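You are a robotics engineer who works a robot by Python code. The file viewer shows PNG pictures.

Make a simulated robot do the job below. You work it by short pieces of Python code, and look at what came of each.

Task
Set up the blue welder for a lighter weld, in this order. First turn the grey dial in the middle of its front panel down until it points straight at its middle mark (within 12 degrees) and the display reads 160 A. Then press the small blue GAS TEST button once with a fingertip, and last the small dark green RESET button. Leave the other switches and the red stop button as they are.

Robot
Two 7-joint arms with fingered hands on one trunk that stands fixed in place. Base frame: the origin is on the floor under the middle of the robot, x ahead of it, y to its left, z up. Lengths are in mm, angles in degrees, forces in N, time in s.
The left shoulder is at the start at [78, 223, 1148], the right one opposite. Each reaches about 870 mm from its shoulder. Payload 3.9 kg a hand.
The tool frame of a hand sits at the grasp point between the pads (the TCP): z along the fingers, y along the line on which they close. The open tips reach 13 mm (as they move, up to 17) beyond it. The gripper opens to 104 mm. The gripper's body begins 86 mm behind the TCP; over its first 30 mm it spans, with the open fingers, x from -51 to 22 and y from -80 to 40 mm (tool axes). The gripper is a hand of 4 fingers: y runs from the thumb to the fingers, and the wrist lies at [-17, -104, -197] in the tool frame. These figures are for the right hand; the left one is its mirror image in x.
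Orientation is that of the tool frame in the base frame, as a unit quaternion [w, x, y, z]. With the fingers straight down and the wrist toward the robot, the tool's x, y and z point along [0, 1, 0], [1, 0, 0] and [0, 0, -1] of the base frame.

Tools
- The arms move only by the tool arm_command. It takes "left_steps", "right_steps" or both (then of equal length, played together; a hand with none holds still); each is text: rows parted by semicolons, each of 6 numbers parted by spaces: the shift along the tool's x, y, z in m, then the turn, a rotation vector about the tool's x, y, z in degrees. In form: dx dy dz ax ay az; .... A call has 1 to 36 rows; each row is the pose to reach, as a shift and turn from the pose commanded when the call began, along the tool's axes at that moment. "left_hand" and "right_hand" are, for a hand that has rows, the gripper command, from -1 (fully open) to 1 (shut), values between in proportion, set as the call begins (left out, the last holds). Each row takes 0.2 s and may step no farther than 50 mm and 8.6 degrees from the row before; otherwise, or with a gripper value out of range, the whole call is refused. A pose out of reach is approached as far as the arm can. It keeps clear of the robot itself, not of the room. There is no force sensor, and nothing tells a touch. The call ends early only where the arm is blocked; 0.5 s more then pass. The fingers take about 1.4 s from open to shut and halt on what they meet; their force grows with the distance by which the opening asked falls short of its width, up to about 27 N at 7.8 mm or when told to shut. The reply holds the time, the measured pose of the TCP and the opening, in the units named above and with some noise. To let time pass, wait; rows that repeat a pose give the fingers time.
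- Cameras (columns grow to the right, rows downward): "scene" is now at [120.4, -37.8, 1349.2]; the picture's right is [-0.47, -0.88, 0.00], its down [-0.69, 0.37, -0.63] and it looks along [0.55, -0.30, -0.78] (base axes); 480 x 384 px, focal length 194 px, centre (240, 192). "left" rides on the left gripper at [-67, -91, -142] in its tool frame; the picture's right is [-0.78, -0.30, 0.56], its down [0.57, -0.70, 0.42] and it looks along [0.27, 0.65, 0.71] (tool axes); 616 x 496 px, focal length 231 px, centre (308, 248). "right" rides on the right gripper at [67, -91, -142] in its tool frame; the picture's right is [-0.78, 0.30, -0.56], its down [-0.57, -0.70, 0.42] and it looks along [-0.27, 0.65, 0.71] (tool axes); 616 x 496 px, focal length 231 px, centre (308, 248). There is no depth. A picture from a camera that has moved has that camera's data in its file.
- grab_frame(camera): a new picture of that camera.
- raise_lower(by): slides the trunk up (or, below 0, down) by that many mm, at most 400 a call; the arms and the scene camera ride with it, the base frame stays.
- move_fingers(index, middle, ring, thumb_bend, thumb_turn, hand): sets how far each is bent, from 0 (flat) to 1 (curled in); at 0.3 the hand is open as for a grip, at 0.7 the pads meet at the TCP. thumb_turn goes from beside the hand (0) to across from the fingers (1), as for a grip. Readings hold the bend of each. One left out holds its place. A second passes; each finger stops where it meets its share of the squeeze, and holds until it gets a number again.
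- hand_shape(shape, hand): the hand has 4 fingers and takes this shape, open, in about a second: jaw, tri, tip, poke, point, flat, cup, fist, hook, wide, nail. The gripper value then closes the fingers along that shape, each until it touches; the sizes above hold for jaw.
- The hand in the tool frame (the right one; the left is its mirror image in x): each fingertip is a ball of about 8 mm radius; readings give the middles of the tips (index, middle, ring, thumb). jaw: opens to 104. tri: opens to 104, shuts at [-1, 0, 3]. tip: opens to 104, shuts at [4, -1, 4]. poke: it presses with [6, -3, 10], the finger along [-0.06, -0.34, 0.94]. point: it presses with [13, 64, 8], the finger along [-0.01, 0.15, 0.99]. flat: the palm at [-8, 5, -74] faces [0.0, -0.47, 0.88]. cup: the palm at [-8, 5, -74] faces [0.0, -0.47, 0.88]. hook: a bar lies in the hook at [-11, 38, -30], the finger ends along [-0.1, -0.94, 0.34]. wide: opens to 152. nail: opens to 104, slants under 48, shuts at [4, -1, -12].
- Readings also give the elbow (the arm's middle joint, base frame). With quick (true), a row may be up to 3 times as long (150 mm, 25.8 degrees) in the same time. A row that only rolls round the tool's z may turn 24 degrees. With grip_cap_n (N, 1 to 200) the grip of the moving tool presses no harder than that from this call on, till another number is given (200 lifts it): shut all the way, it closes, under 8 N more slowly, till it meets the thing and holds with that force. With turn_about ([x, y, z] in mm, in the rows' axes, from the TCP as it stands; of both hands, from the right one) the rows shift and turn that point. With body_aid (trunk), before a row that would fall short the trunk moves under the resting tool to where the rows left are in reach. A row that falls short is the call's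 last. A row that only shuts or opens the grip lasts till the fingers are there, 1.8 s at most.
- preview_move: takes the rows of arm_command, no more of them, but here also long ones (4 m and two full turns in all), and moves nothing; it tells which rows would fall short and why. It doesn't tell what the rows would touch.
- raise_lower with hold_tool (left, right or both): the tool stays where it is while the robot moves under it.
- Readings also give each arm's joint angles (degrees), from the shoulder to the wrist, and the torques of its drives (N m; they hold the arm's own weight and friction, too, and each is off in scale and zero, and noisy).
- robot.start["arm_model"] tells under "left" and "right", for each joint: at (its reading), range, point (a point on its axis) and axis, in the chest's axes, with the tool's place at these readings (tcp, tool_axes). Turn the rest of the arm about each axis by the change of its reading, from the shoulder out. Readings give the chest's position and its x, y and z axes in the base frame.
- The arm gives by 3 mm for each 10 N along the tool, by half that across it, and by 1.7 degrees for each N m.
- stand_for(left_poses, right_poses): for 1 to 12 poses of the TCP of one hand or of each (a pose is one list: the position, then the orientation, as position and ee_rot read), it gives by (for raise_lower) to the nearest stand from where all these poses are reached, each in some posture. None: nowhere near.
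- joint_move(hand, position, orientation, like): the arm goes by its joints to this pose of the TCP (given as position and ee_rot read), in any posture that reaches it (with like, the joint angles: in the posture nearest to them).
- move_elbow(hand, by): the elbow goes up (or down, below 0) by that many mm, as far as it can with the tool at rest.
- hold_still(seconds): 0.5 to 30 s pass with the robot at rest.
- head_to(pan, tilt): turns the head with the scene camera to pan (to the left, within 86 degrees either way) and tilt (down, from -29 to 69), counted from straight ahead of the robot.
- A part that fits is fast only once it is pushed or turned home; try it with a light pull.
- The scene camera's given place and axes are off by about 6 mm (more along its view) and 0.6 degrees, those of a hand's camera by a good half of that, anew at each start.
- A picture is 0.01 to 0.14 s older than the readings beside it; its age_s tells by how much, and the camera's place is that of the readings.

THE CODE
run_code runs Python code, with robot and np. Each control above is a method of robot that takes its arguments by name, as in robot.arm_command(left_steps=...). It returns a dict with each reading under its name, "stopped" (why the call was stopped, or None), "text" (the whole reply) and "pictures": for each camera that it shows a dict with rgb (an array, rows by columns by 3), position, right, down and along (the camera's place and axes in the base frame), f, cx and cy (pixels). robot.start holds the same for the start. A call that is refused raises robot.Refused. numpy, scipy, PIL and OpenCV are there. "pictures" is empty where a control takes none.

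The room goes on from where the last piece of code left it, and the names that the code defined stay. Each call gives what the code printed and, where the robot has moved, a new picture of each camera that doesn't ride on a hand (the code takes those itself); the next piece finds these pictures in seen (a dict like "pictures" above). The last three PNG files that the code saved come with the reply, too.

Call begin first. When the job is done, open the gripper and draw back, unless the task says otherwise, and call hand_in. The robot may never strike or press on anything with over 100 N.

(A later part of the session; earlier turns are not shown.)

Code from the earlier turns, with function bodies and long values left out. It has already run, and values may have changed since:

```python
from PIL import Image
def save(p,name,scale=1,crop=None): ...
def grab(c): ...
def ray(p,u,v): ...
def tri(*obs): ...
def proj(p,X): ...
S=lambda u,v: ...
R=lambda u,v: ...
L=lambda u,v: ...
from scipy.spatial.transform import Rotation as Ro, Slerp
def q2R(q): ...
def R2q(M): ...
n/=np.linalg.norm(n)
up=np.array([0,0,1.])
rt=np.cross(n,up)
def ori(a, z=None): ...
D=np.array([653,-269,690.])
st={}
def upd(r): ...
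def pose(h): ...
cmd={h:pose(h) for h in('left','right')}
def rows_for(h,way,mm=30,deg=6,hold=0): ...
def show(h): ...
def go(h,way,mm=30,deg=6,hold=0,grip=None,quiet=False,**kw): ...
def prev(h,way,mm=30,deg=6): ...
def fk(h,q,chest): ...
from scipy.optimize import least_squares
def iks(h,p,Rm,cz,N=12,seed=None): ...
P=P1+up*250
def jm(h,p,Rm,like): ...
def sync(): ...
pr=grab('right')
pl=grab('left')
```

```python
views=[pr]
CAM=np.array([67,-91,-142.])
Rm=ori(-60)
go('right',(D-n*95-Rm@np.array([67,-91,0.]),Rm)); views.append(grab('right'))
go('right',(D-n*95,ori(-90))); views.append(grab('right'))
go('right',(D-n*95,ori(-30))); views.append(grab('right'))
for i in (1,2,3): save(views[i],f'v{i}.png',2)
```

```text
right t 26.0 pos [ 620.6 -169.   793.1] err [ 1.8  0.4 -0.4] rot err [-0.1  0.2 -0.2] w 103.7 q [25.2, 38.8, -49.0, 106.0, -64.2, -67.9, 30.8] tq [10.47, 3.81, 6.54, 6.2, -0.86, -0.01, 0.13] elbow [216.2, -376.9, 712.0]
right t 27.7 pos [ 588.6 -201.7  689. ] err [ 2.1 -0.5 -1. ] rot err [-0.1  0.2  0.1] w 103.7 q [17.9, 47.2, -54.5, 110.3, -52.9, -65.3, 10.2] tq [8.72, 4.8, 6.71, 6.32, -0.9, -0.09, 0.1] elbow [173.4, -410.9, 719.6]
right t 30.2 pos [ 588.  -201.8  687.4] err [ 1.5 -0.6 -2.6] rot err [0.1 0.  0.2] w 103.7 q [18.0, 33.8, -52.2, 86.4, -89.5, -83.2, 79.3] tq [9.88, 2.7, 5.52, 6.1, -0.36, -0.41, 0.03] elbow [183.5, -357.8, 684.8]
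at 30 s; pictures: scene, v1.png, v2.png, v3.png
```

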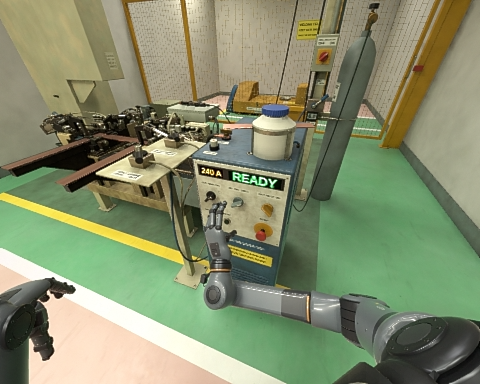

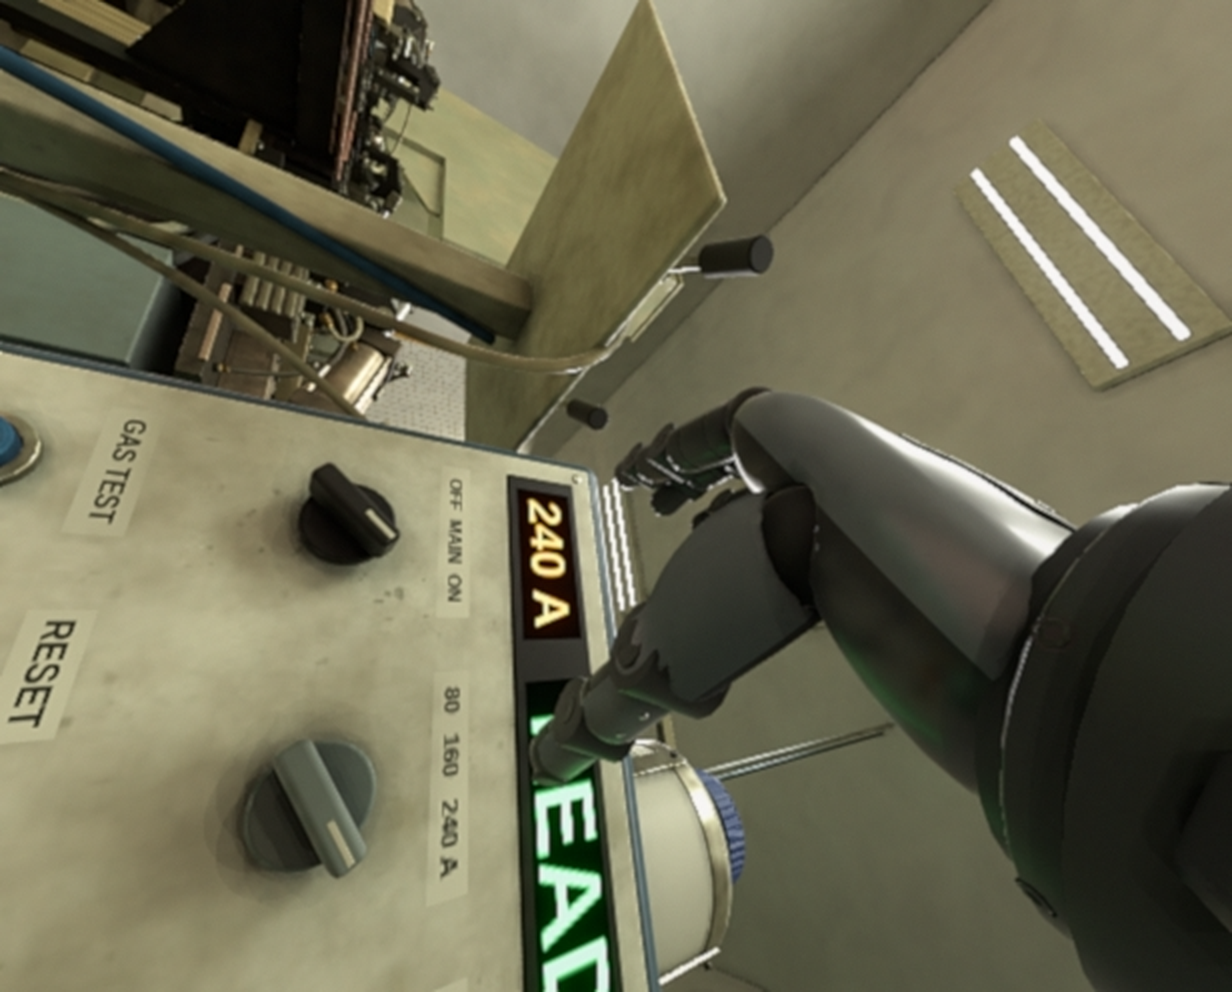

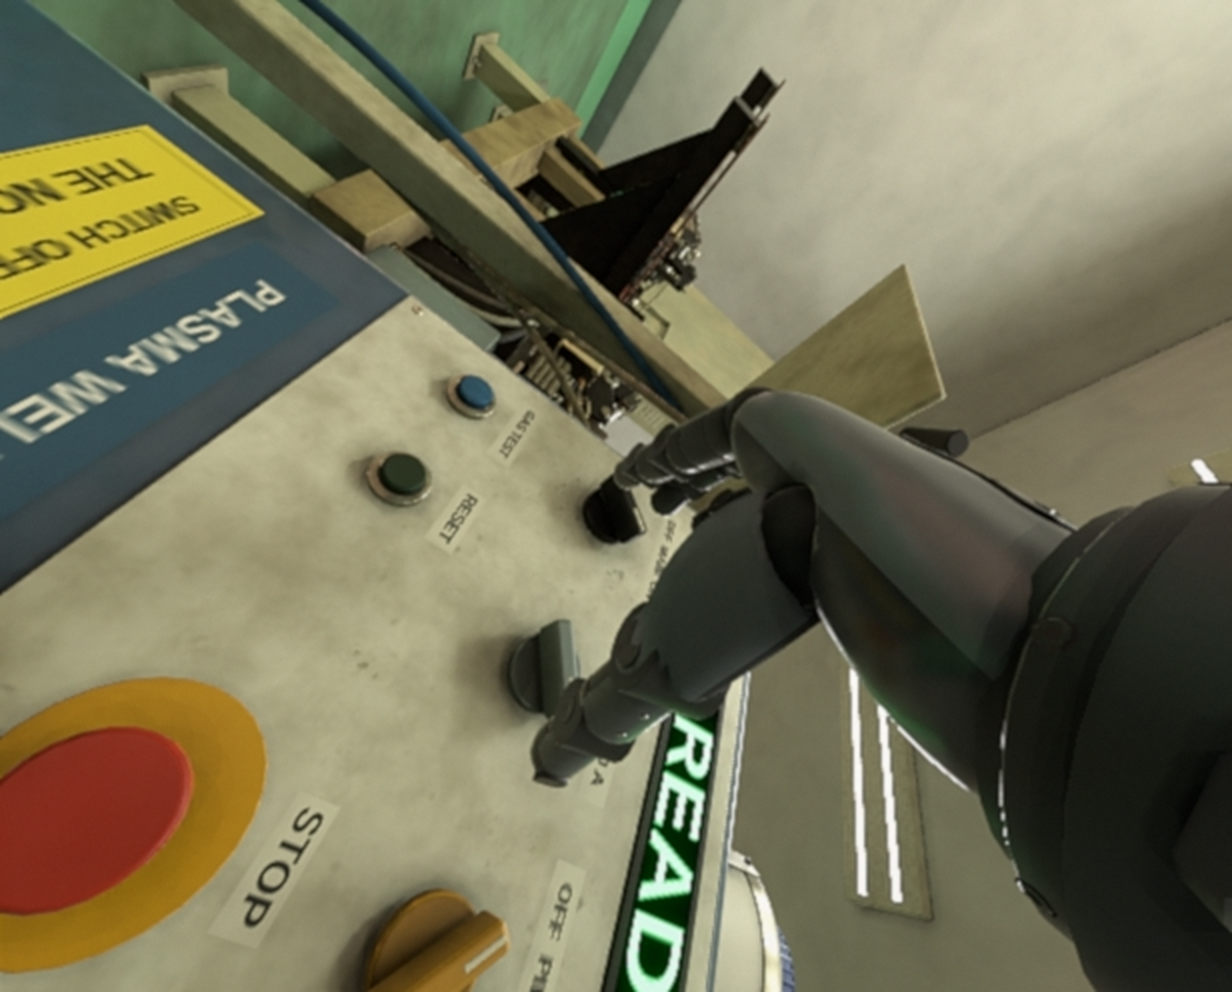

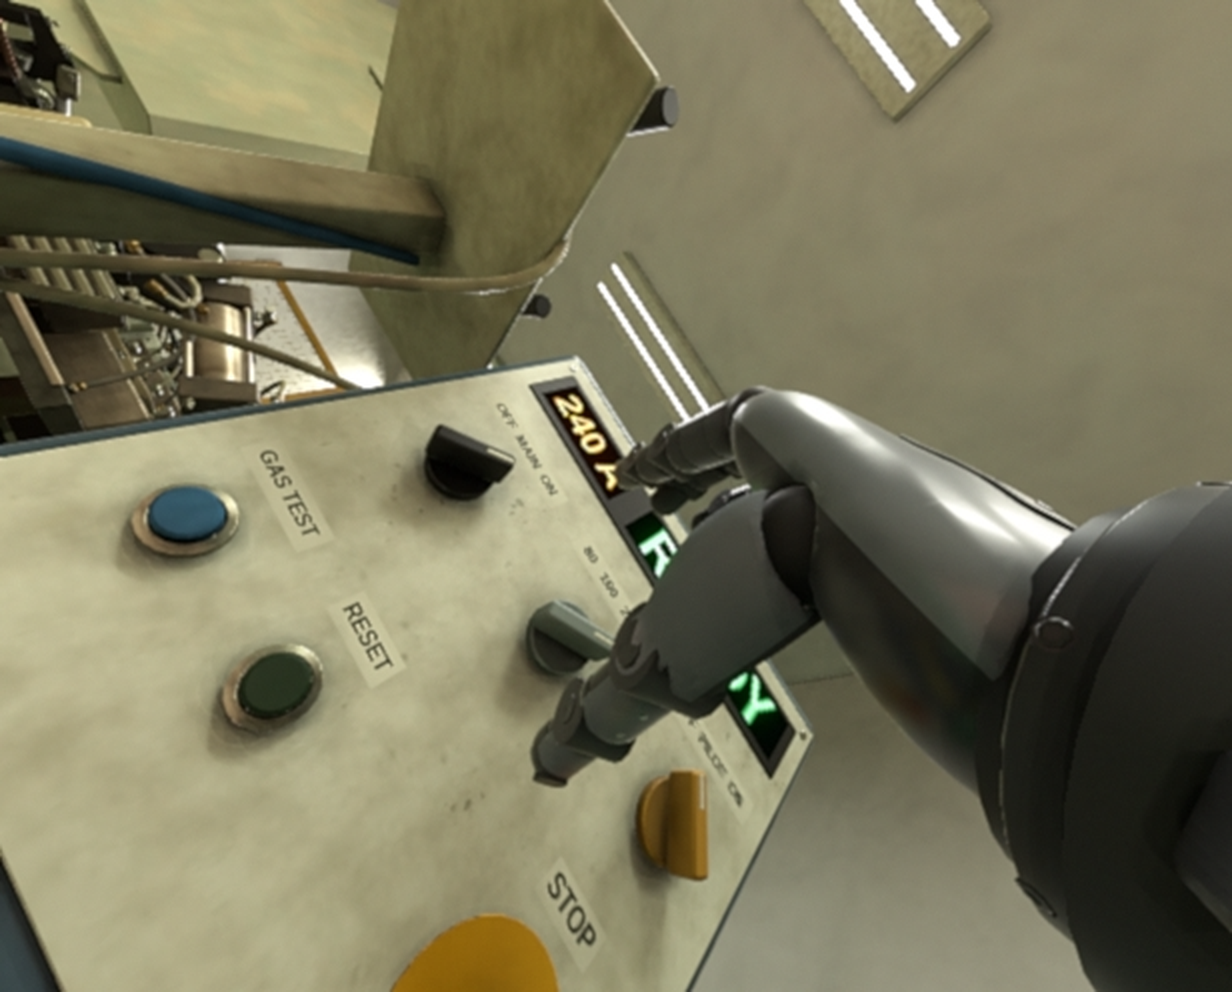

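```python
import cv2
pts={'blue':{0:(319,477),2:(474,391),3:(187,513)},'green':{0:(299,598),2:(403,473),3:(275,683)},
'RESET':{0:(367,602),1:(42,677),2:(458,521),3:(366,640)},'GAS':{0:(378,490),1:(115,472),2:(516,436),3:(289,495)},
'STOP':{0:(378,910),2:(277,870),3:(572,912)},'BL':{0:(205,412),2:(417,310)},'TL':{1:(577,480),3:(571,370)},'TR':{0:(691,922),3:(803,736)},
'mark':{0:(526,692),1:(340,846),3:(599,640)},'160':{0:(563,662),1:(451,755),3:(609,586)},'ymark':{0:(538,876),2:(486,956),3:(702,792)}}
X={}
for k,o in pts.items():
    X[k],e=tri(*[(views[i],u/2,v/2) for i,(u,v) in o.items()]);print(k,X[k],e)
A=np.array([X[k] for k in('RESET','GAS','STOP','160','TR','TL','BL')]);c=A.mean(0)
u,s,vt=np.linalg.svd(A-c);nn=vt[2]*np.sign(vt[2]@n);print('normal',np.round(nn,4).tolist(),(A-c)@nn)
def ortho(p,O,half=(60,60),res=6,nrm=None):
    # picture of the plane through O spanned by rt, up
    xs=(np.arange(int(2*half[0]*res))+.5)/res-half[0];ys=half[1]-(np.arange(int(2*half[1]*res))+.5)/res
    G=O+xs[None,:,None]*rt+ys[:,None,None]*up-np.array(p['position'])
    z=G@p['along'];U=p['cx']+p['f']*(G@p['right'])/z-.5;V=p['cy']+p['f']*(G@p['down'])/z-.5
    return cv2.remap(np.asarray(p['rgb']).astype(np.uint8),U.astype(np.float32),V.astype(np.float32),cv2.INTER_CUBIC)
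```

```text
blue [ 719.8 -179.   592.2] [1.1, 0.9, 0.4]
green [ 667.8 -230.9  592.6] [1.2, 0.5, 0.7]
RESET [ 677.9 -240.   628. ] [0.6, 1.0, 0.8, 1.0]
GAS [ 730.6 -187.   627.4] [1.2, 0.6, 0.4, 0.4]
STOP [ 570.8 -343.4  646. ] [0.4, 0.8, 0.4]
BL [ 753.7 -160.8  532.3] [0.5, 0.5]
TL [ 765.2 -164.3  842.7] [0.6, 0.6]
TR [ 530.5 -386.7  838.2] [0.7, 0.7]
mark [ 617.7 -265.3  716.1] [1.4, 1.3, 1.2]
160 [ 649.1 -269.2  758.3] [1.0, 0.6, 1.1]
ymark [ 549.6 -321.5  716.1] [0.5, 0.4, 0.2]
normal [0.6917, -0.7217, -0.0278] [ 1.2 -0.6  1.2 -1.3 -0.7  1.  -0.9]
at 30 s; pictures: none, as the robot has not moved
```

```python
A2=A[:,:2]-c[:2];u,s,vt=np.linalg.svd(A2);n2=np.r_[vt[1],0];n2*=np.sign(n2@n);print(n2.round(4).tolist(),(A-c)@n2)
n=n2;rt=np.cross(n,up)
Lc=np.mean([X[k] for k in('RESET','GAS','STOP','160')],0)
O=Lc+rt*((X['160']-Lc)@rt); O[2]=0
def pc(x): d=np.array(x)-O; return np.array([d@rt,d[2],-(d@n)])
def W(a,z,h): return O+rt*a+up*z-n*h
for k in X: print(k,pc(X[k]))
hb=pc(X['mark'])[2]
from PIL import ImageDraw
def grid(im,cx,cz,half,res,step=10):
    im=Image.fromarray(im);d=ImageDraw.Draw(im)
    for a in range(int(np.ceil((cx-half[0])/step))*step,int(cx+half[0])+1,step):
        x=(a-cx+half[0])*res;d.line([x,0,x,8],fill='red');d.text((x+2,8),str(a),fill='red')
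        for z in range(int(np.ceil((cz-half[1])/step))*step,int(cz+half[1])+1,step):
            y=(cz+half[1]-z)*res;d.ellipse([x-1,y-1,x+1,y+1],fill='red')
    for z in range(int(np.ceil((cz-half[1])/step))*step,int(cz+half[1])+1,step):
        y=(cz+half[1]-z)*res;d.text((0,y),str(z),fill='red')
    return np.array(im)
rows=[np.hstack([grid(ortho(views[i],W(5,710,h),(45,55),4),5,710,(45,55),4) for i in range(4)]) for h in (0,hb)]
Image.fromarray(np.vstack(rows)).save('o.png')
p=views[3];tp,tR=pose('right')
im=Image.fromarray(np.asarray(p['rgb']).astype(np.uint8)).resize((616*5,496*5),Image.LANCZOS);d=ImageDraw.Draw(im)
for t in st['right_fingertips']:
    w=tp+tR@np.array(t);uv=proj(p,w)*5;rr=8*p['f']/((w-p['position'])@p['along'])*5;d.ellipse([uv[0]-rr,uv[1]-rr,uv[0]+rr,uv[1]+rr],outline='red')
im.crop((1200,1000,2000,2050)).save('f.png')
```

```text
[0.6983, -0.7158, 0.0] [-0.5 -1.7 -1.4  0.2  1.5  6.2 -4.3]
blue [-113.6  592.2   14.1]
green [-40.2 592.6  13.2]
RESET [-41.1 628.   -0.3]
GAS [-115.8  627.4    0.9]
STOP [107.8 646.    0.5]
BL [-150.6  532.3    3.5]
TL [-156.4  842.7   -7.1]
TR [167.  838.2  -2.4]
mark [ 19.7 716.1  23.6]
160 [ -0.  758.3  -1. ]
ymark [107.7 716.1  31. ]
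at 30 s; pictures: o.png, f.png
```

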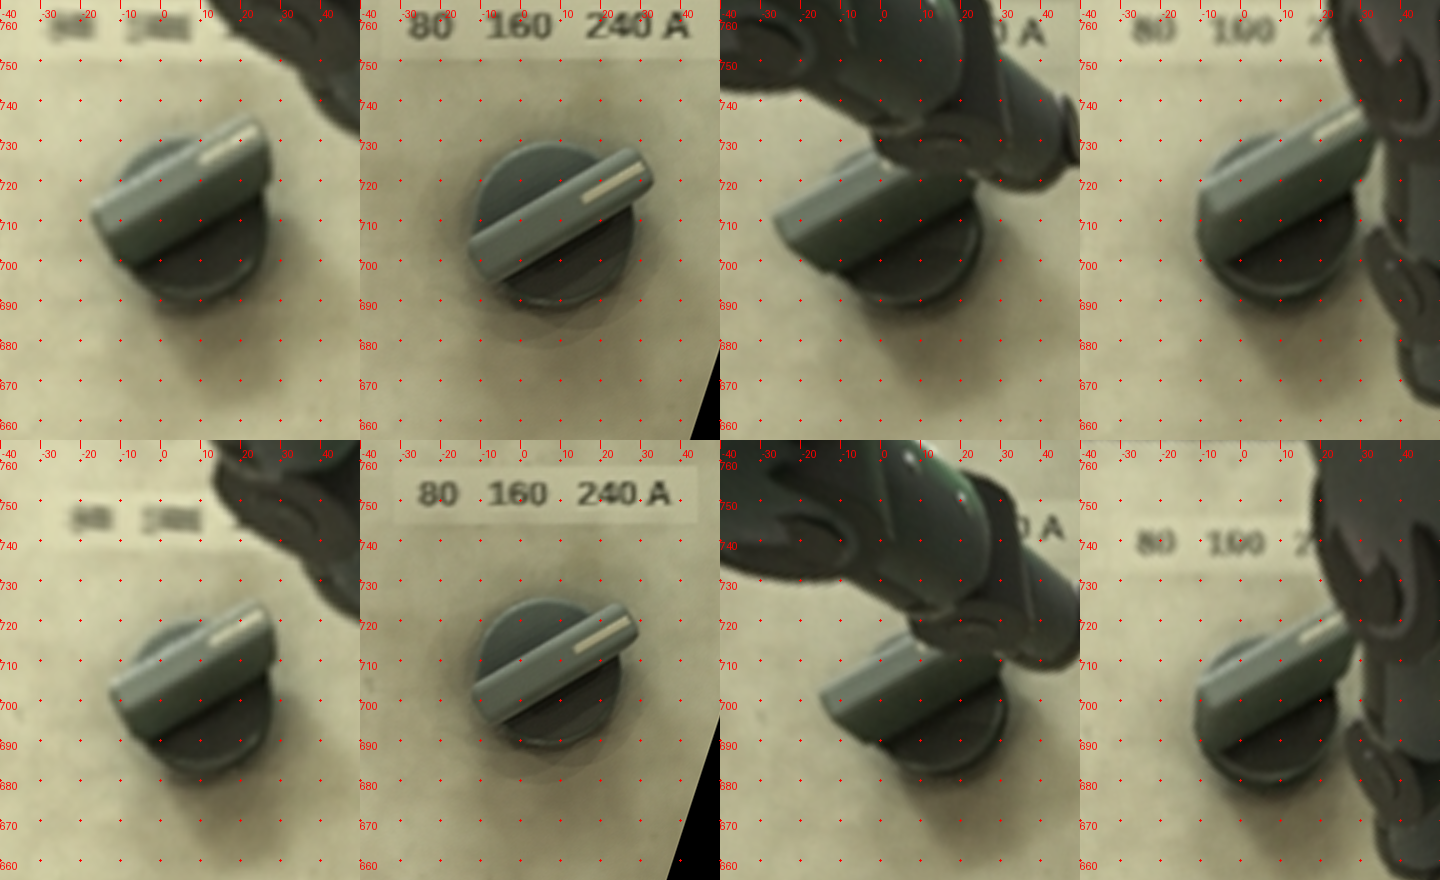

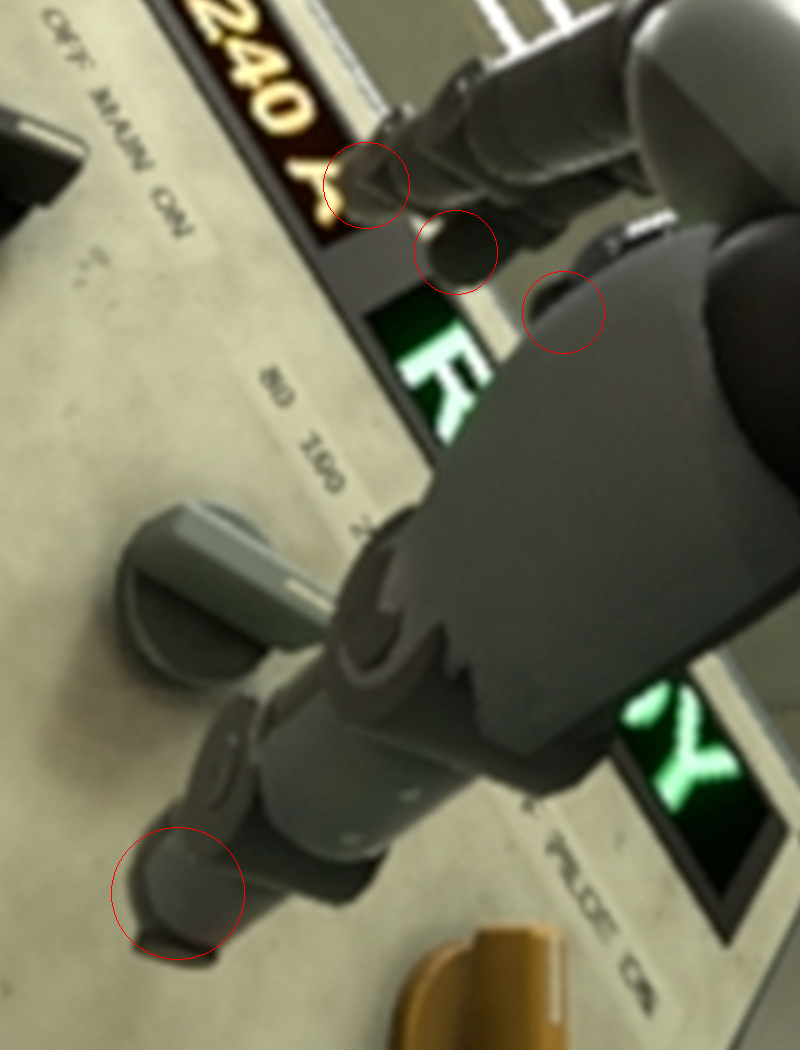

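```python
r=upd(robot.hand_shape(shape='tri',hand='right'));print(st['right_fingertips'],st['right_width'])
DC=(6.5,708.5)
go('right',(W(*DC,85),ori(-30)),grip=0.3,hold=4);print(st['right_fingertips'],st['right_width'])
views.append(grab('right'))
Rm=ori(-50)
go('right',(W(DC[0]-60,DC[1]+50,70),Rm)); views.append(grab('right'))
go('right',(W(DC[0]+10,DC[1]+90,70),Rm)); views.append(grab('right'))
for i in (4,5,6): save(views[i],f'v{i}.png',2)
```

```text
[[11.9, 59.2, 3.0], [-10.8, 60.4, 4.0], [-30.3, -7.1, -48.5], [-0.6, -59.4, 1.1]] 103.8
right t 32.6 pos [ 584.5 -210.9  707.6] err [ 0.2  1.2 -0.9] rot err [ 0.1  0.3 -0. ] w 37.0 q [17.8, 37.0, -51.7, 90.9, -87.4, -82.6, 77.4] tq [9.65, 3.27, 5.78, 6.02, -0.4, -0.35, 0.06] elbow [178.6, -375.3, 689.5]
[[8.5, 22.0, 3.0], [-11.2, 22.9, 2.8], [-29.9, -6.5, -55.3], [-0.3, -25.6, 1.9]] 37.0
right t 33.9 pos [ 639.  -182.1  757.1] err [ 1.3 -1.1 -1.4] rot err [-0.1 -0.1 -0. ] w 35.7 q [25.0, 36.3, -49.2, 94.6, -74.8, -68.7, 50.3] tq [11.64, 3.3, 6.27, 5.82, -0.63, -0.19, 0.08] elbow [212.1, -363.9, 706.2]
right t 35.0 pos [ 587.9 -231.1  795.9] err [ 0.3 -1.2 -2.6] rot err [-0.2  0.3  0. ] w 35.7 q [16.3, 48.1, -43.9, 111.8, -70.9, -68.5, 46.9] tq [9.59, 4.83, 6.46, 5.58, -0.68, -0.31, 0.06] elbow [169.3, -418.7, 726.0]
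at 35 s; pictures: scene, v4.png, v5.png, v6.png
```

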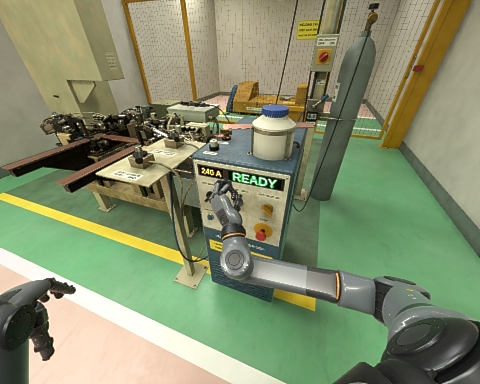

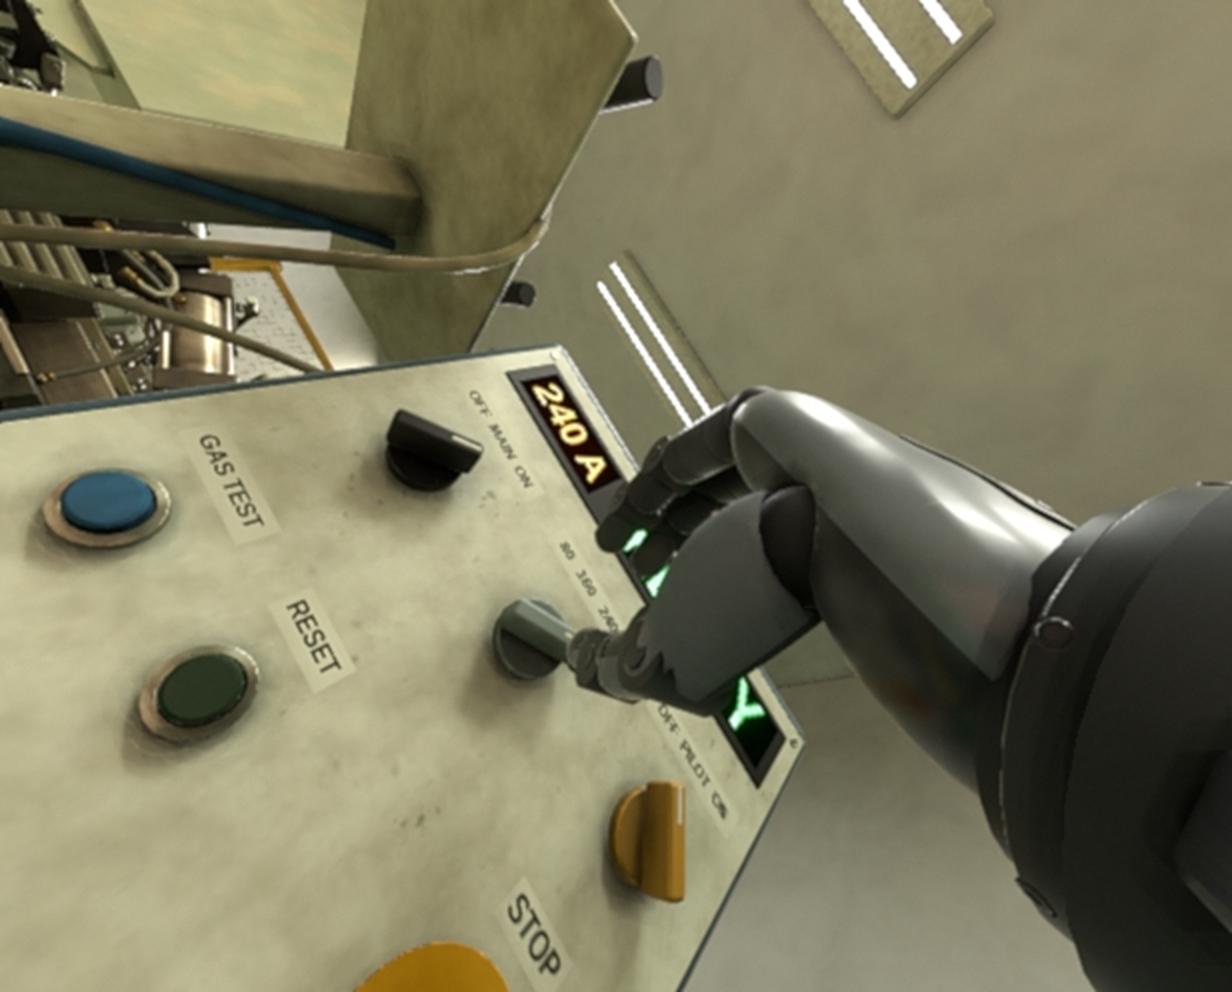

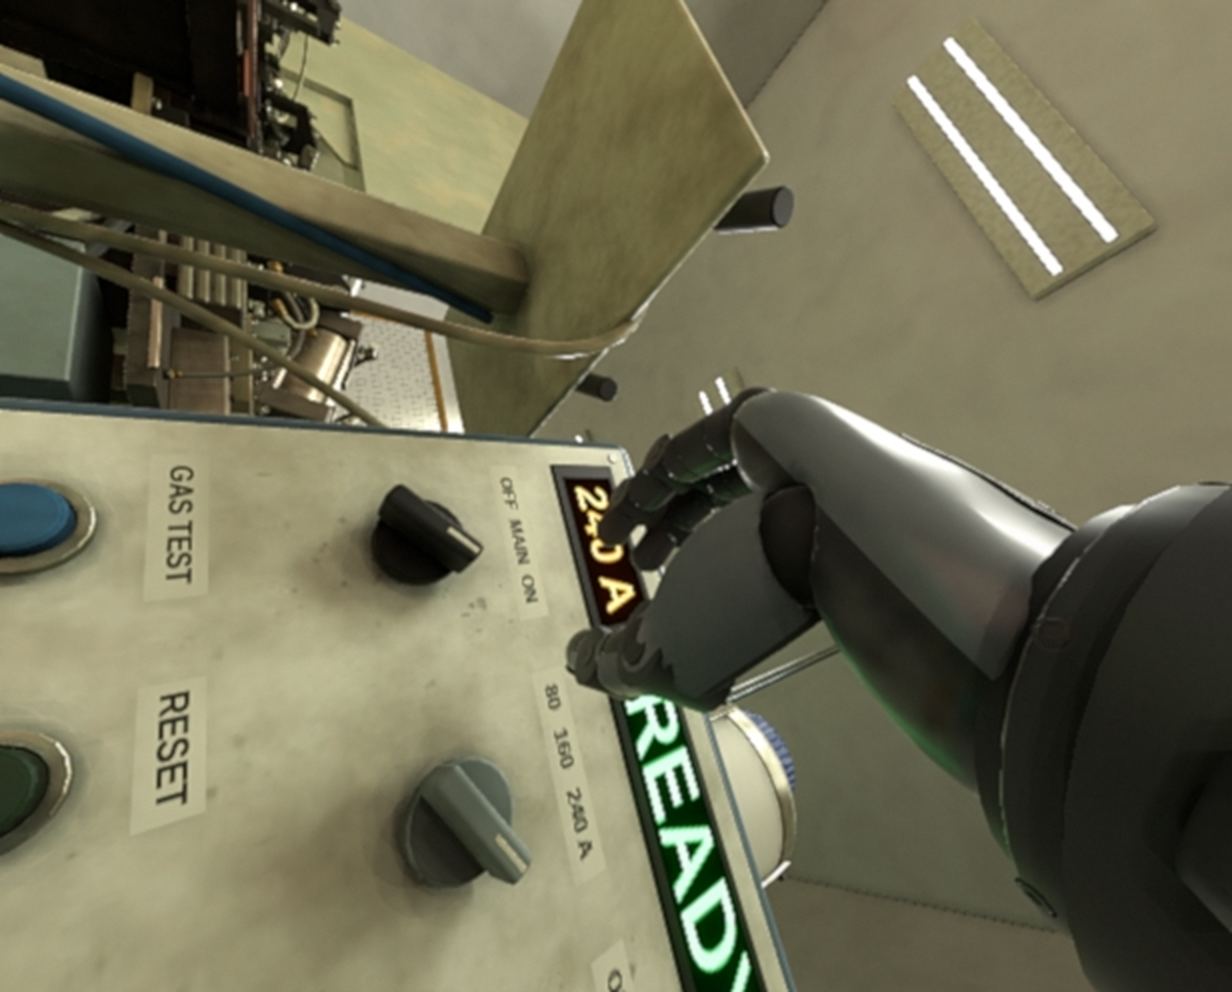

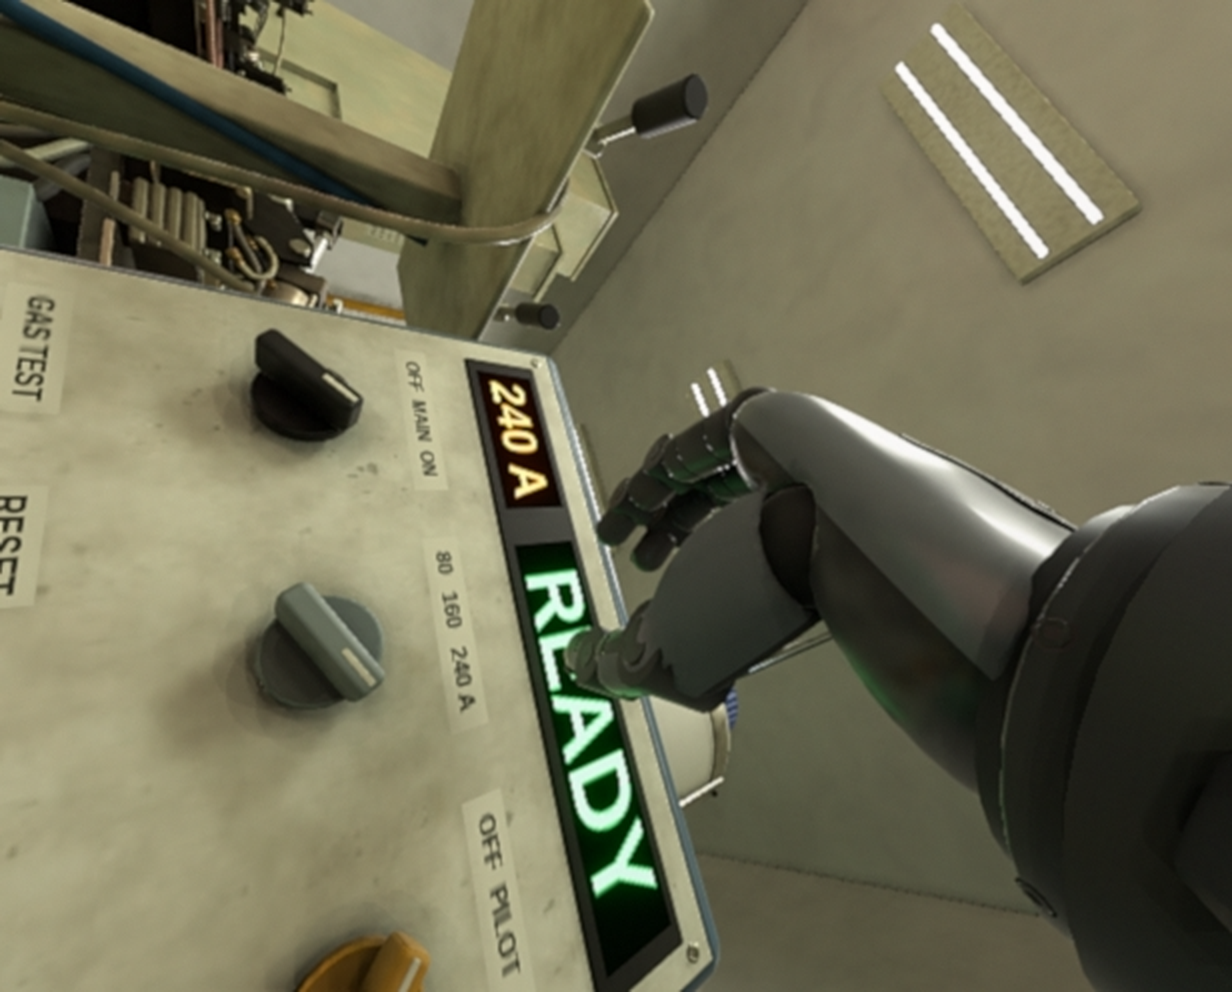

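```python
def gray(a): return cv2.cvtColor(a,cv2.COLOR_RGB2GRAY).astype(np.float32)
feats={'RESET':((-41,628),(20,10),3),'GAS':((-116,627.5),(22,10),5),'STOP':((108,646),(20,10),4),'160':((0,758),(11,7),6),'80':((-22,758),(9,7),6),'240':((28,758),(15,7),6),
 'MAIN':((-105,758),(18,7),6),'OFF':((-128,758),(10,7),6),'PIL':((85,758),(18,7),6),'240A':((-100,808),(35,14),6),'RE':((10,808),(25,15),6),'DY':((105,808),(25,15),6)}
obs={}
res=4
for k,((a,z),hf,ref) in feats.items():
    T=cv2.GaussianBlur(gray(ortho(views[ref],W(a,z,0),hf,res)),(0,0),2);o={}
    for i,p in enumerate(views):
        I=cv2.GaussianBlur(gray(ortho(p,W(a,z,0),(hf[0]+7,hf[1]+7),res)),(0,0),2)
        m=cv2.matchTemplate(I,T,cv2.TM_CCOEFF_NORMED);_,mx,_,loc=cv2.minMaxLoc(m)
        if mx>0.8 and 0<loc[0]<m.shape[1]-1 and 0<loc[1]<m.shape[0]-1:
            o[i]=proj(p,W(a+loc[0]/res-7,z-(loc[1]/res-7),0))
    obs[k]=o;print(k,list(o))
manual={'blue':{**pts['blue'],4:(107,499)},'green':{**pts['green'],4:(202,686)},'mark':{**pts['mark'],5:(511,852),6:(359,667)},
 'ymark':{**pts['ymark'],4:(680,808)},'mmark':{1:(381,524),3:(499,453),4:(465,441),5:(463,537),6:(338,386)},
 'TL':{**pts['TL'],4:(554,356),5:(612,459),6:(536,363)},'TR':{**pts['TR'],4:(794,743),6:(694,952)},'BL':pts['BL']}
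for k,o in manual.items(): obs[k]={i:np.array(v)/2 for i,v in o.items()}
keys=[k for k in obs if len(obs[k])>1]
X0=np.array([tri(*[(views[i],*uv) for i,uv in obs[k].items()])[0] for k in keys])
def adj(p,m,e=np.zeros(6)):
    C=np.column_stack([p['right'],p['down'],p['along']]);C2=C@Ro.from_rotvec(np.radians(m[3:6]+e[3:])).as_matrix()
    return dict(p,position=p['position']+C@(m[:3]+e[:3]),right=C2[:,0],down=C2[:,1],along=C2[:,2])
NV=len(views)
def f(x):
    m=x[:6];E=x[6:6+6*NV].reshape(NV,6);yaw,off=x[6+6*NV:8+6*NV];Xs=x[8+6*NV:].reshape(-1,3)
    cams=[adj(views[i],m,E[i]) for i in range(NV)];r=[m[:3]/2.0,m[3:]/0.35,(E[:,:3]/0.5).ravel(),(E[:,3:]/0.12).ravel()]
    nn=n*np.cos(yaw)+rt*np.sin(yaw)
    for k,Xk in zip(keys,Xs):
        for i,uv in obs[k].items(): r.append((proj(cams[i],Xk)-uv)/(0.3 if k in feats else 0.6))
        if k in feats and k not in('240A','RE','DY'): r.append([((Xk-O)@nn-off)/0.2])
    return np.concatenate(r)
s=least_squares(f,np.r_[np.zeros(8+6*NV),X0.ravel()],loss='soft_l1')
mnt=s.x[:6];E=s.x[6:6+6*NV].reshape(NV,6);yaw,off=s.x[6+6*NV:8+6*NV];print('mount',mnt.round(2).tolist(),'yaw',np.degrees(yaw),'off',off,'rms',np.sqrt(np.mean(s.fun**2)));print(E)
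n=n*np.cos(yaw)+rt*np.sin(yaw);rt=np.cross(n,up);O=O+n*off
XB=dict(zip(keys,s.x[8+6*NV:].reshape(-1,3)))
for k in keys: print(k,pc(XB[k]))
cams=[adj(views[i],mnt,E[i]) for i in range(NV)]
hb=pc(XB['mark'])[2]
rows=[np.hstack([grid(ortho(cams[i],W(5,710,h),(35,35),5),5,710,(35,35),5) for i in (1,4,5,6)]) for h in (0,8,hb)]
Image.fromarray(np.vstack(rows)).save('o.png')
```

```text
RESET [0, 2, 3, 4, 5]
GAS [0, 1, 2, 3, 4, 5]
STOP [4]
160 [0, 1, 3, 4, 5, 6]
80 [0, 1, 3, 4, 5, 6]
240 [1, 5, 6]
MAIN [0, 1, 3, 4, 5, 6]
OFF [0, 1, 2, 3, 4, 5, 6]
PIL [2, 6]
240A [0, 1, 3, 4, 5, 6]
RE [2, 5, 6]
DY [0, 6]
mount [-2.25, -0.66, -0.87, -0.22, 0.22, 0.05] yaw -0.41397061144227165 off 1.645313618979615 rms 0.6145095200424744
[[-0.1 -0.2 -0.3 -0.  -0.1  0. ]
 [-0.1  0.   0.1 -0.1  0.   0. ]
 [-0.1  0.5  0.1 -0.1  0.   0. ]
 [-0.1 -0.1 -0.2 -0.   0.   0. ]
 [ 0.2  0.3  0.5  0.   0.  -0.2]
 [ 0.9 -0.2 -0.8  0.1  0.1 -0. ]
 [-0.5 -0.3  0.3  0.  -0.1  0.1]]
RESET [-42.  626.7   0. ]
GAS [-116.9  626.5    0. ]
160 [ -1.  756.2   0. ]
80 [-23.  756.2  -0. ]
240 [ 27.  756.2  -0. ]
MAIN [-105.9  756.2   -0. ]
OFF [-128.6  756.2   -0. ]
PIL [ 84.5 756.    0. ]
240A [-99.7 805.5   1.5]
RE [  9.8 804.6   3. ]
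DY [104.5 805.6   1.4]
blue [-118.1  591.2    7.8]
green [-42.6 591.3   7.1]
mark [ 19.8 713.6  28.7]
ymark [109.3 715.6  30.5]
mmark [-94.  716.1  29.6]
TL [-153.7  838.7   -2.6]
TR [168.3 836.7   0.2]
BL [-154.7  530.2   -2.5]
at 35 s; pictures: o.png
```

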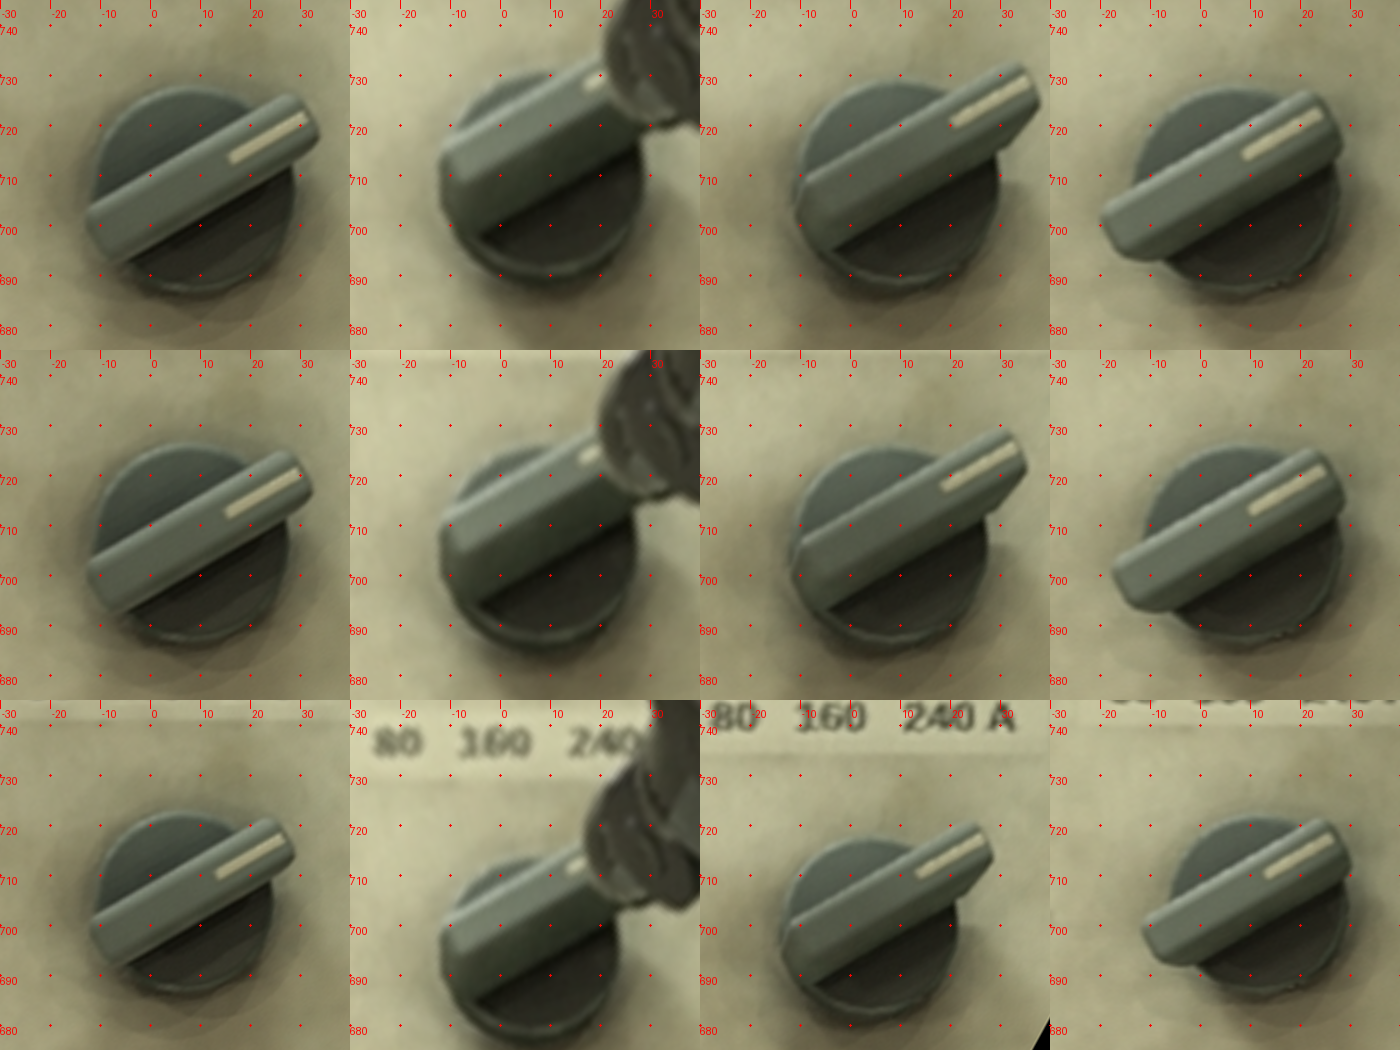

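```python
DC=(8.0,706.7)
def dial(a,h,dx=0,dz=0):
    Rm=ori(a);return (W(DC[0]+dx,DC[1]+dz,h)-Rm@np.array([-1,-0.5,0]),Rm)
def tips(h='right'):
    p,Rm=pose(h);return np.array([pc(p+Rm@np.array(t)) for t in st[h+'_fingertips']])
def look(name='r.png',crop=(200,230,380,400),sc=5):
    p=adj(grab('right'),mnt);save(p,name,sc,crop);return p
go('right',[dial(-30,75),dial(-30,45)],mm=20,hold=1)
print(tips())
p=look()
```

```text
right t 36.8 pos [ 613.7 -242.9  703.6] err [ 0.8 -0.4 -3. ] rot err [ 0.1 -0.1  0.1] w 35.7 q [19.0, 38.5, -48.9, 86.2, -86.7, -79.1, 82.4] tq [10.26, 5.06, 6.23, 6.15, -0.25, -0.36, 0.04] elbow [186.6, -379.2, 698.6]
[[-14.2 722.   39.5]
 [  3.  731.2  40.8]
 [ 35.8 712.7  98.5]
 [ 20.2 680.2  40.8]]
at 37 s; pictures: scene, r.png
```

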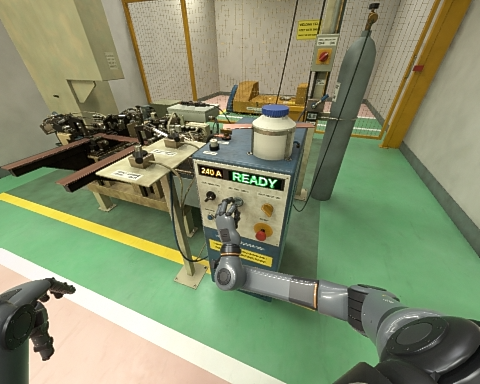

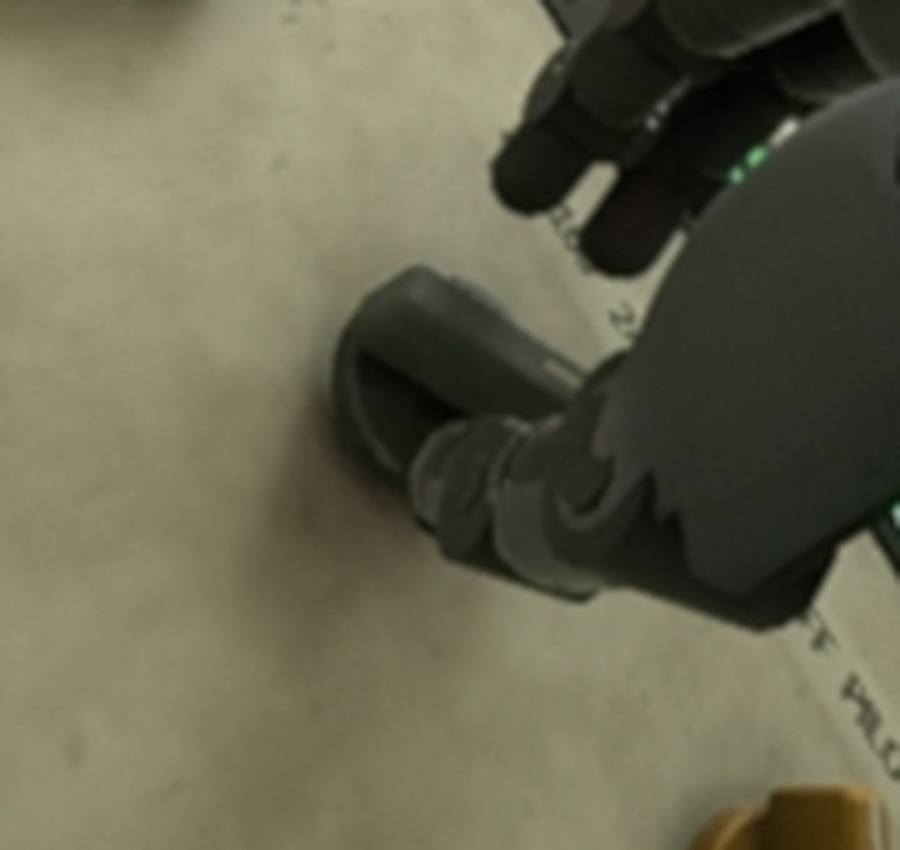

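```python
def resync(h='right',k=4):
    P=[];Q=[]
    for i in range(k):
        upd(robot.hold_still(seconds=0.5));p,Rm=pose(h);P.append(p);Q.append(Rm)
    cmd[h]=(np.mean(P,0),Ro.from_matrix(np.array(Q)).mean().as_matrix());return np.std(P,0)
print(resync())
go('right',[dial(-30,43),dial(-30,22.5)],mm=6,hold=1)
print(tips())
p=look()
```

```text
[0. 0. 0.]
right t 40.2 pos [ 628.5 -259.3  706.8] err [-0.3 -0.8  0.2] rot err [-0.2  0.3  0. ] w 35.6 q [20.0, 39.9, -47.8, 84.6, -85.7, -76.9, 84.7] tq [10.5, 5.69, 6.47, 5.64, -0.23, -0.45, 0.06] elbow [189.4, -383.6, 704.5]
[[-13.2 725.1  17.6]
 [  3.9 734.4  18.8]
 [ 37.3 715.9  76.2]
 [ 21.2 683.5  18.6]]
at 40 s; pictures: scene, r.png
```

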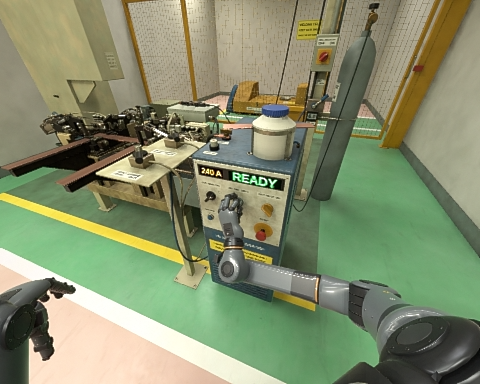

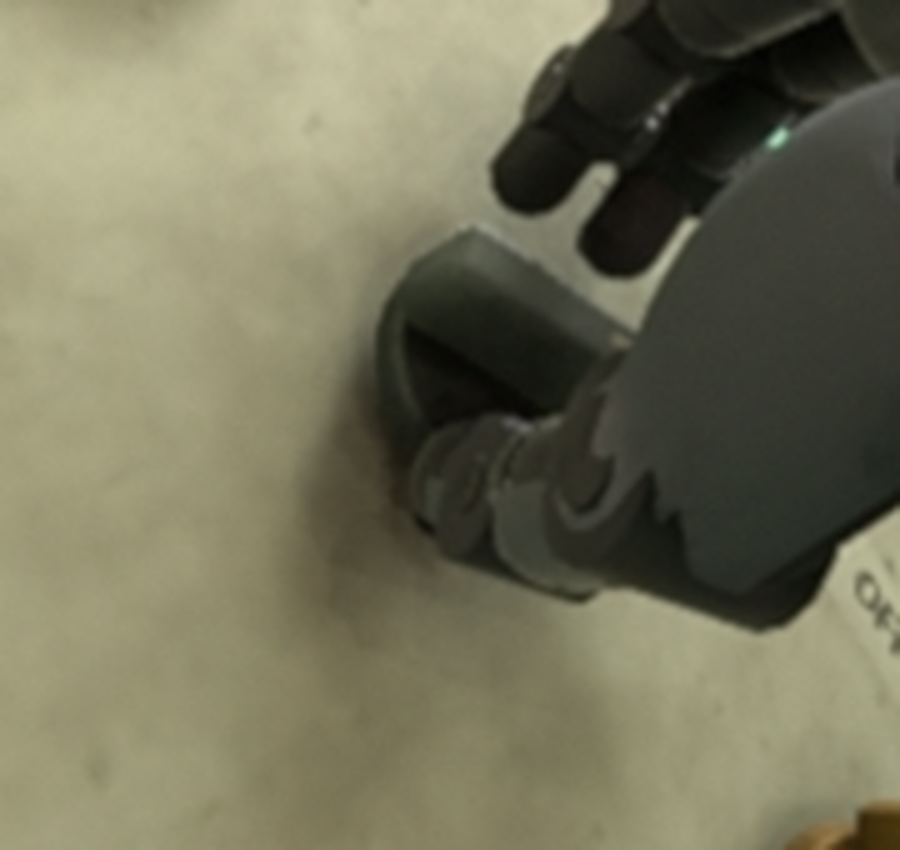

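```python
go('right',dial(-30,23.5),grip=1.0,hold=6,grip_cap_n=16)
print(tips(),st['right_fingertips'])
p=look()
prev('right',[dial(a,23.5) for a in range(-34,-95,-4)])
```

```text
right t 42.1 pos [ 628.3 -256.2  707.3] err [0.2 1.6 0.7] rot err [-0.3  0.3 -0. ] w 14.1 q [20.0, 39.7, -47.9, 84.6, -85.9, -77.1, 84.5] tq [10.0, 5.81, 6.83, 4.37, 0.37, -0.64, 0.0] elbow [190.3, -384.4, 706.5]
[[ -7.9 714.6  20.3]
 [  7.2 727.7  20.7]
 [ 35.8 715.9  84.3]
 [ 16.2 689.   21.6]] [[8.0, 13.0, 4.2], [-11.6, 16.8, 3.8], [-30.1, -7.3, -60.1], [0.0, -21.1, 2.7]]
every row is in reach
right fingertips at the last pose, as now bent (base frame): [[640.0, -253.0, 698.0], [643.0, -248.0, 717.0], [582.0, -219.0, 737.0], [615.0, -275.0, 708.0]]
at 42 s; pictures: scene, r.png
```

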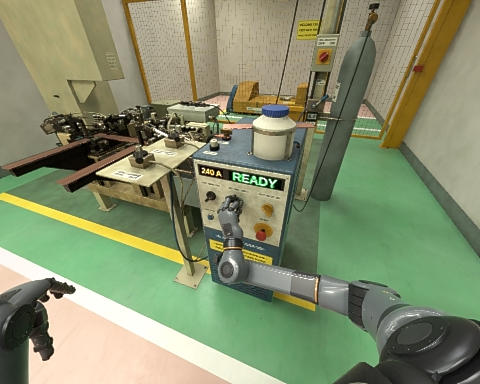

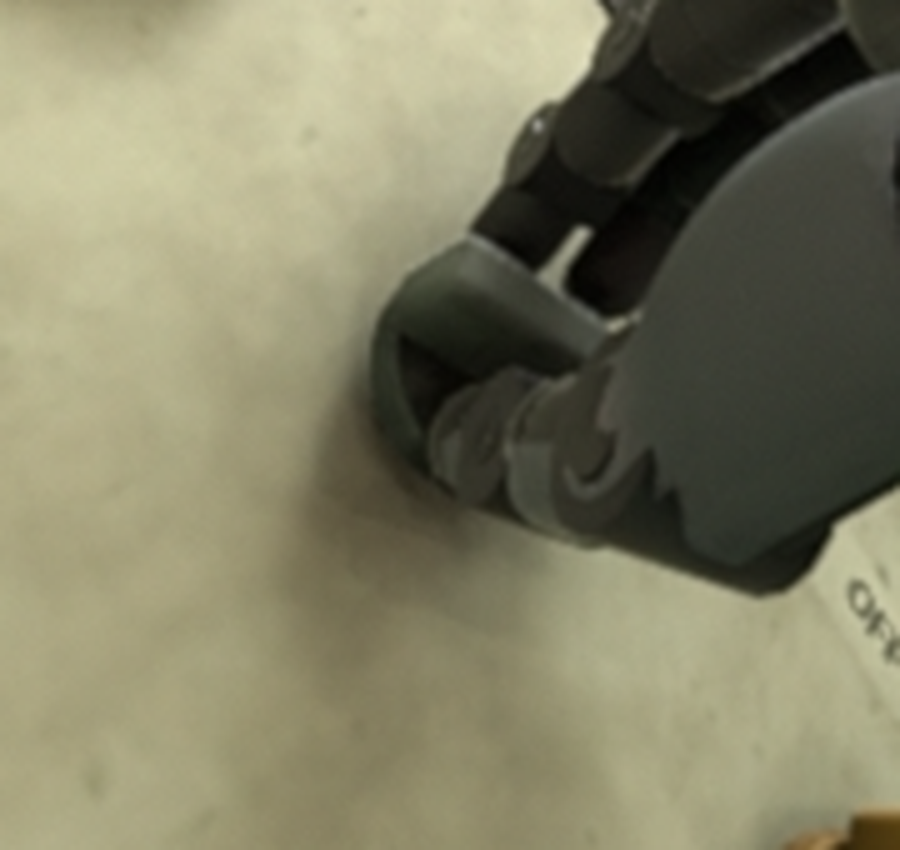

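```python
upd(robot.hold_still(seconds=1.0));show('right')
print(tips(),st['right_fingertips'],st['right_bend'])
p=look()
```

```text
right t 43.1 pos [ 628.3 -256.2  707.3] err [0.2 1.6 0.7] rot err [-0.3  0.3 -0. ] w 14.1 q [20.0, 39.7, -47.9, 84.6, -85.9, -77.1, 84.6] tq [9.85, 6.1, 6.9, 4.39, 0.4, -0.68, -0.01] elbow [190.3, -384.4, 706.5]
[[ -7.9 714.6  20.3]
 [  7.2 727.7  20.7]
 [ 34.7 718.2  87.8]
 [ 16.2 689.   21.6]] [[8.0, 13.0, 4.2], [-11.6, 16.8, 3.8], [-30.3, -4.8, -63.6], [0.0, -21.1, 2.7]] [0.65, 0.63, 1.0, 0.62, 1.0]
at 43 s; pictures: scene, r.png
```

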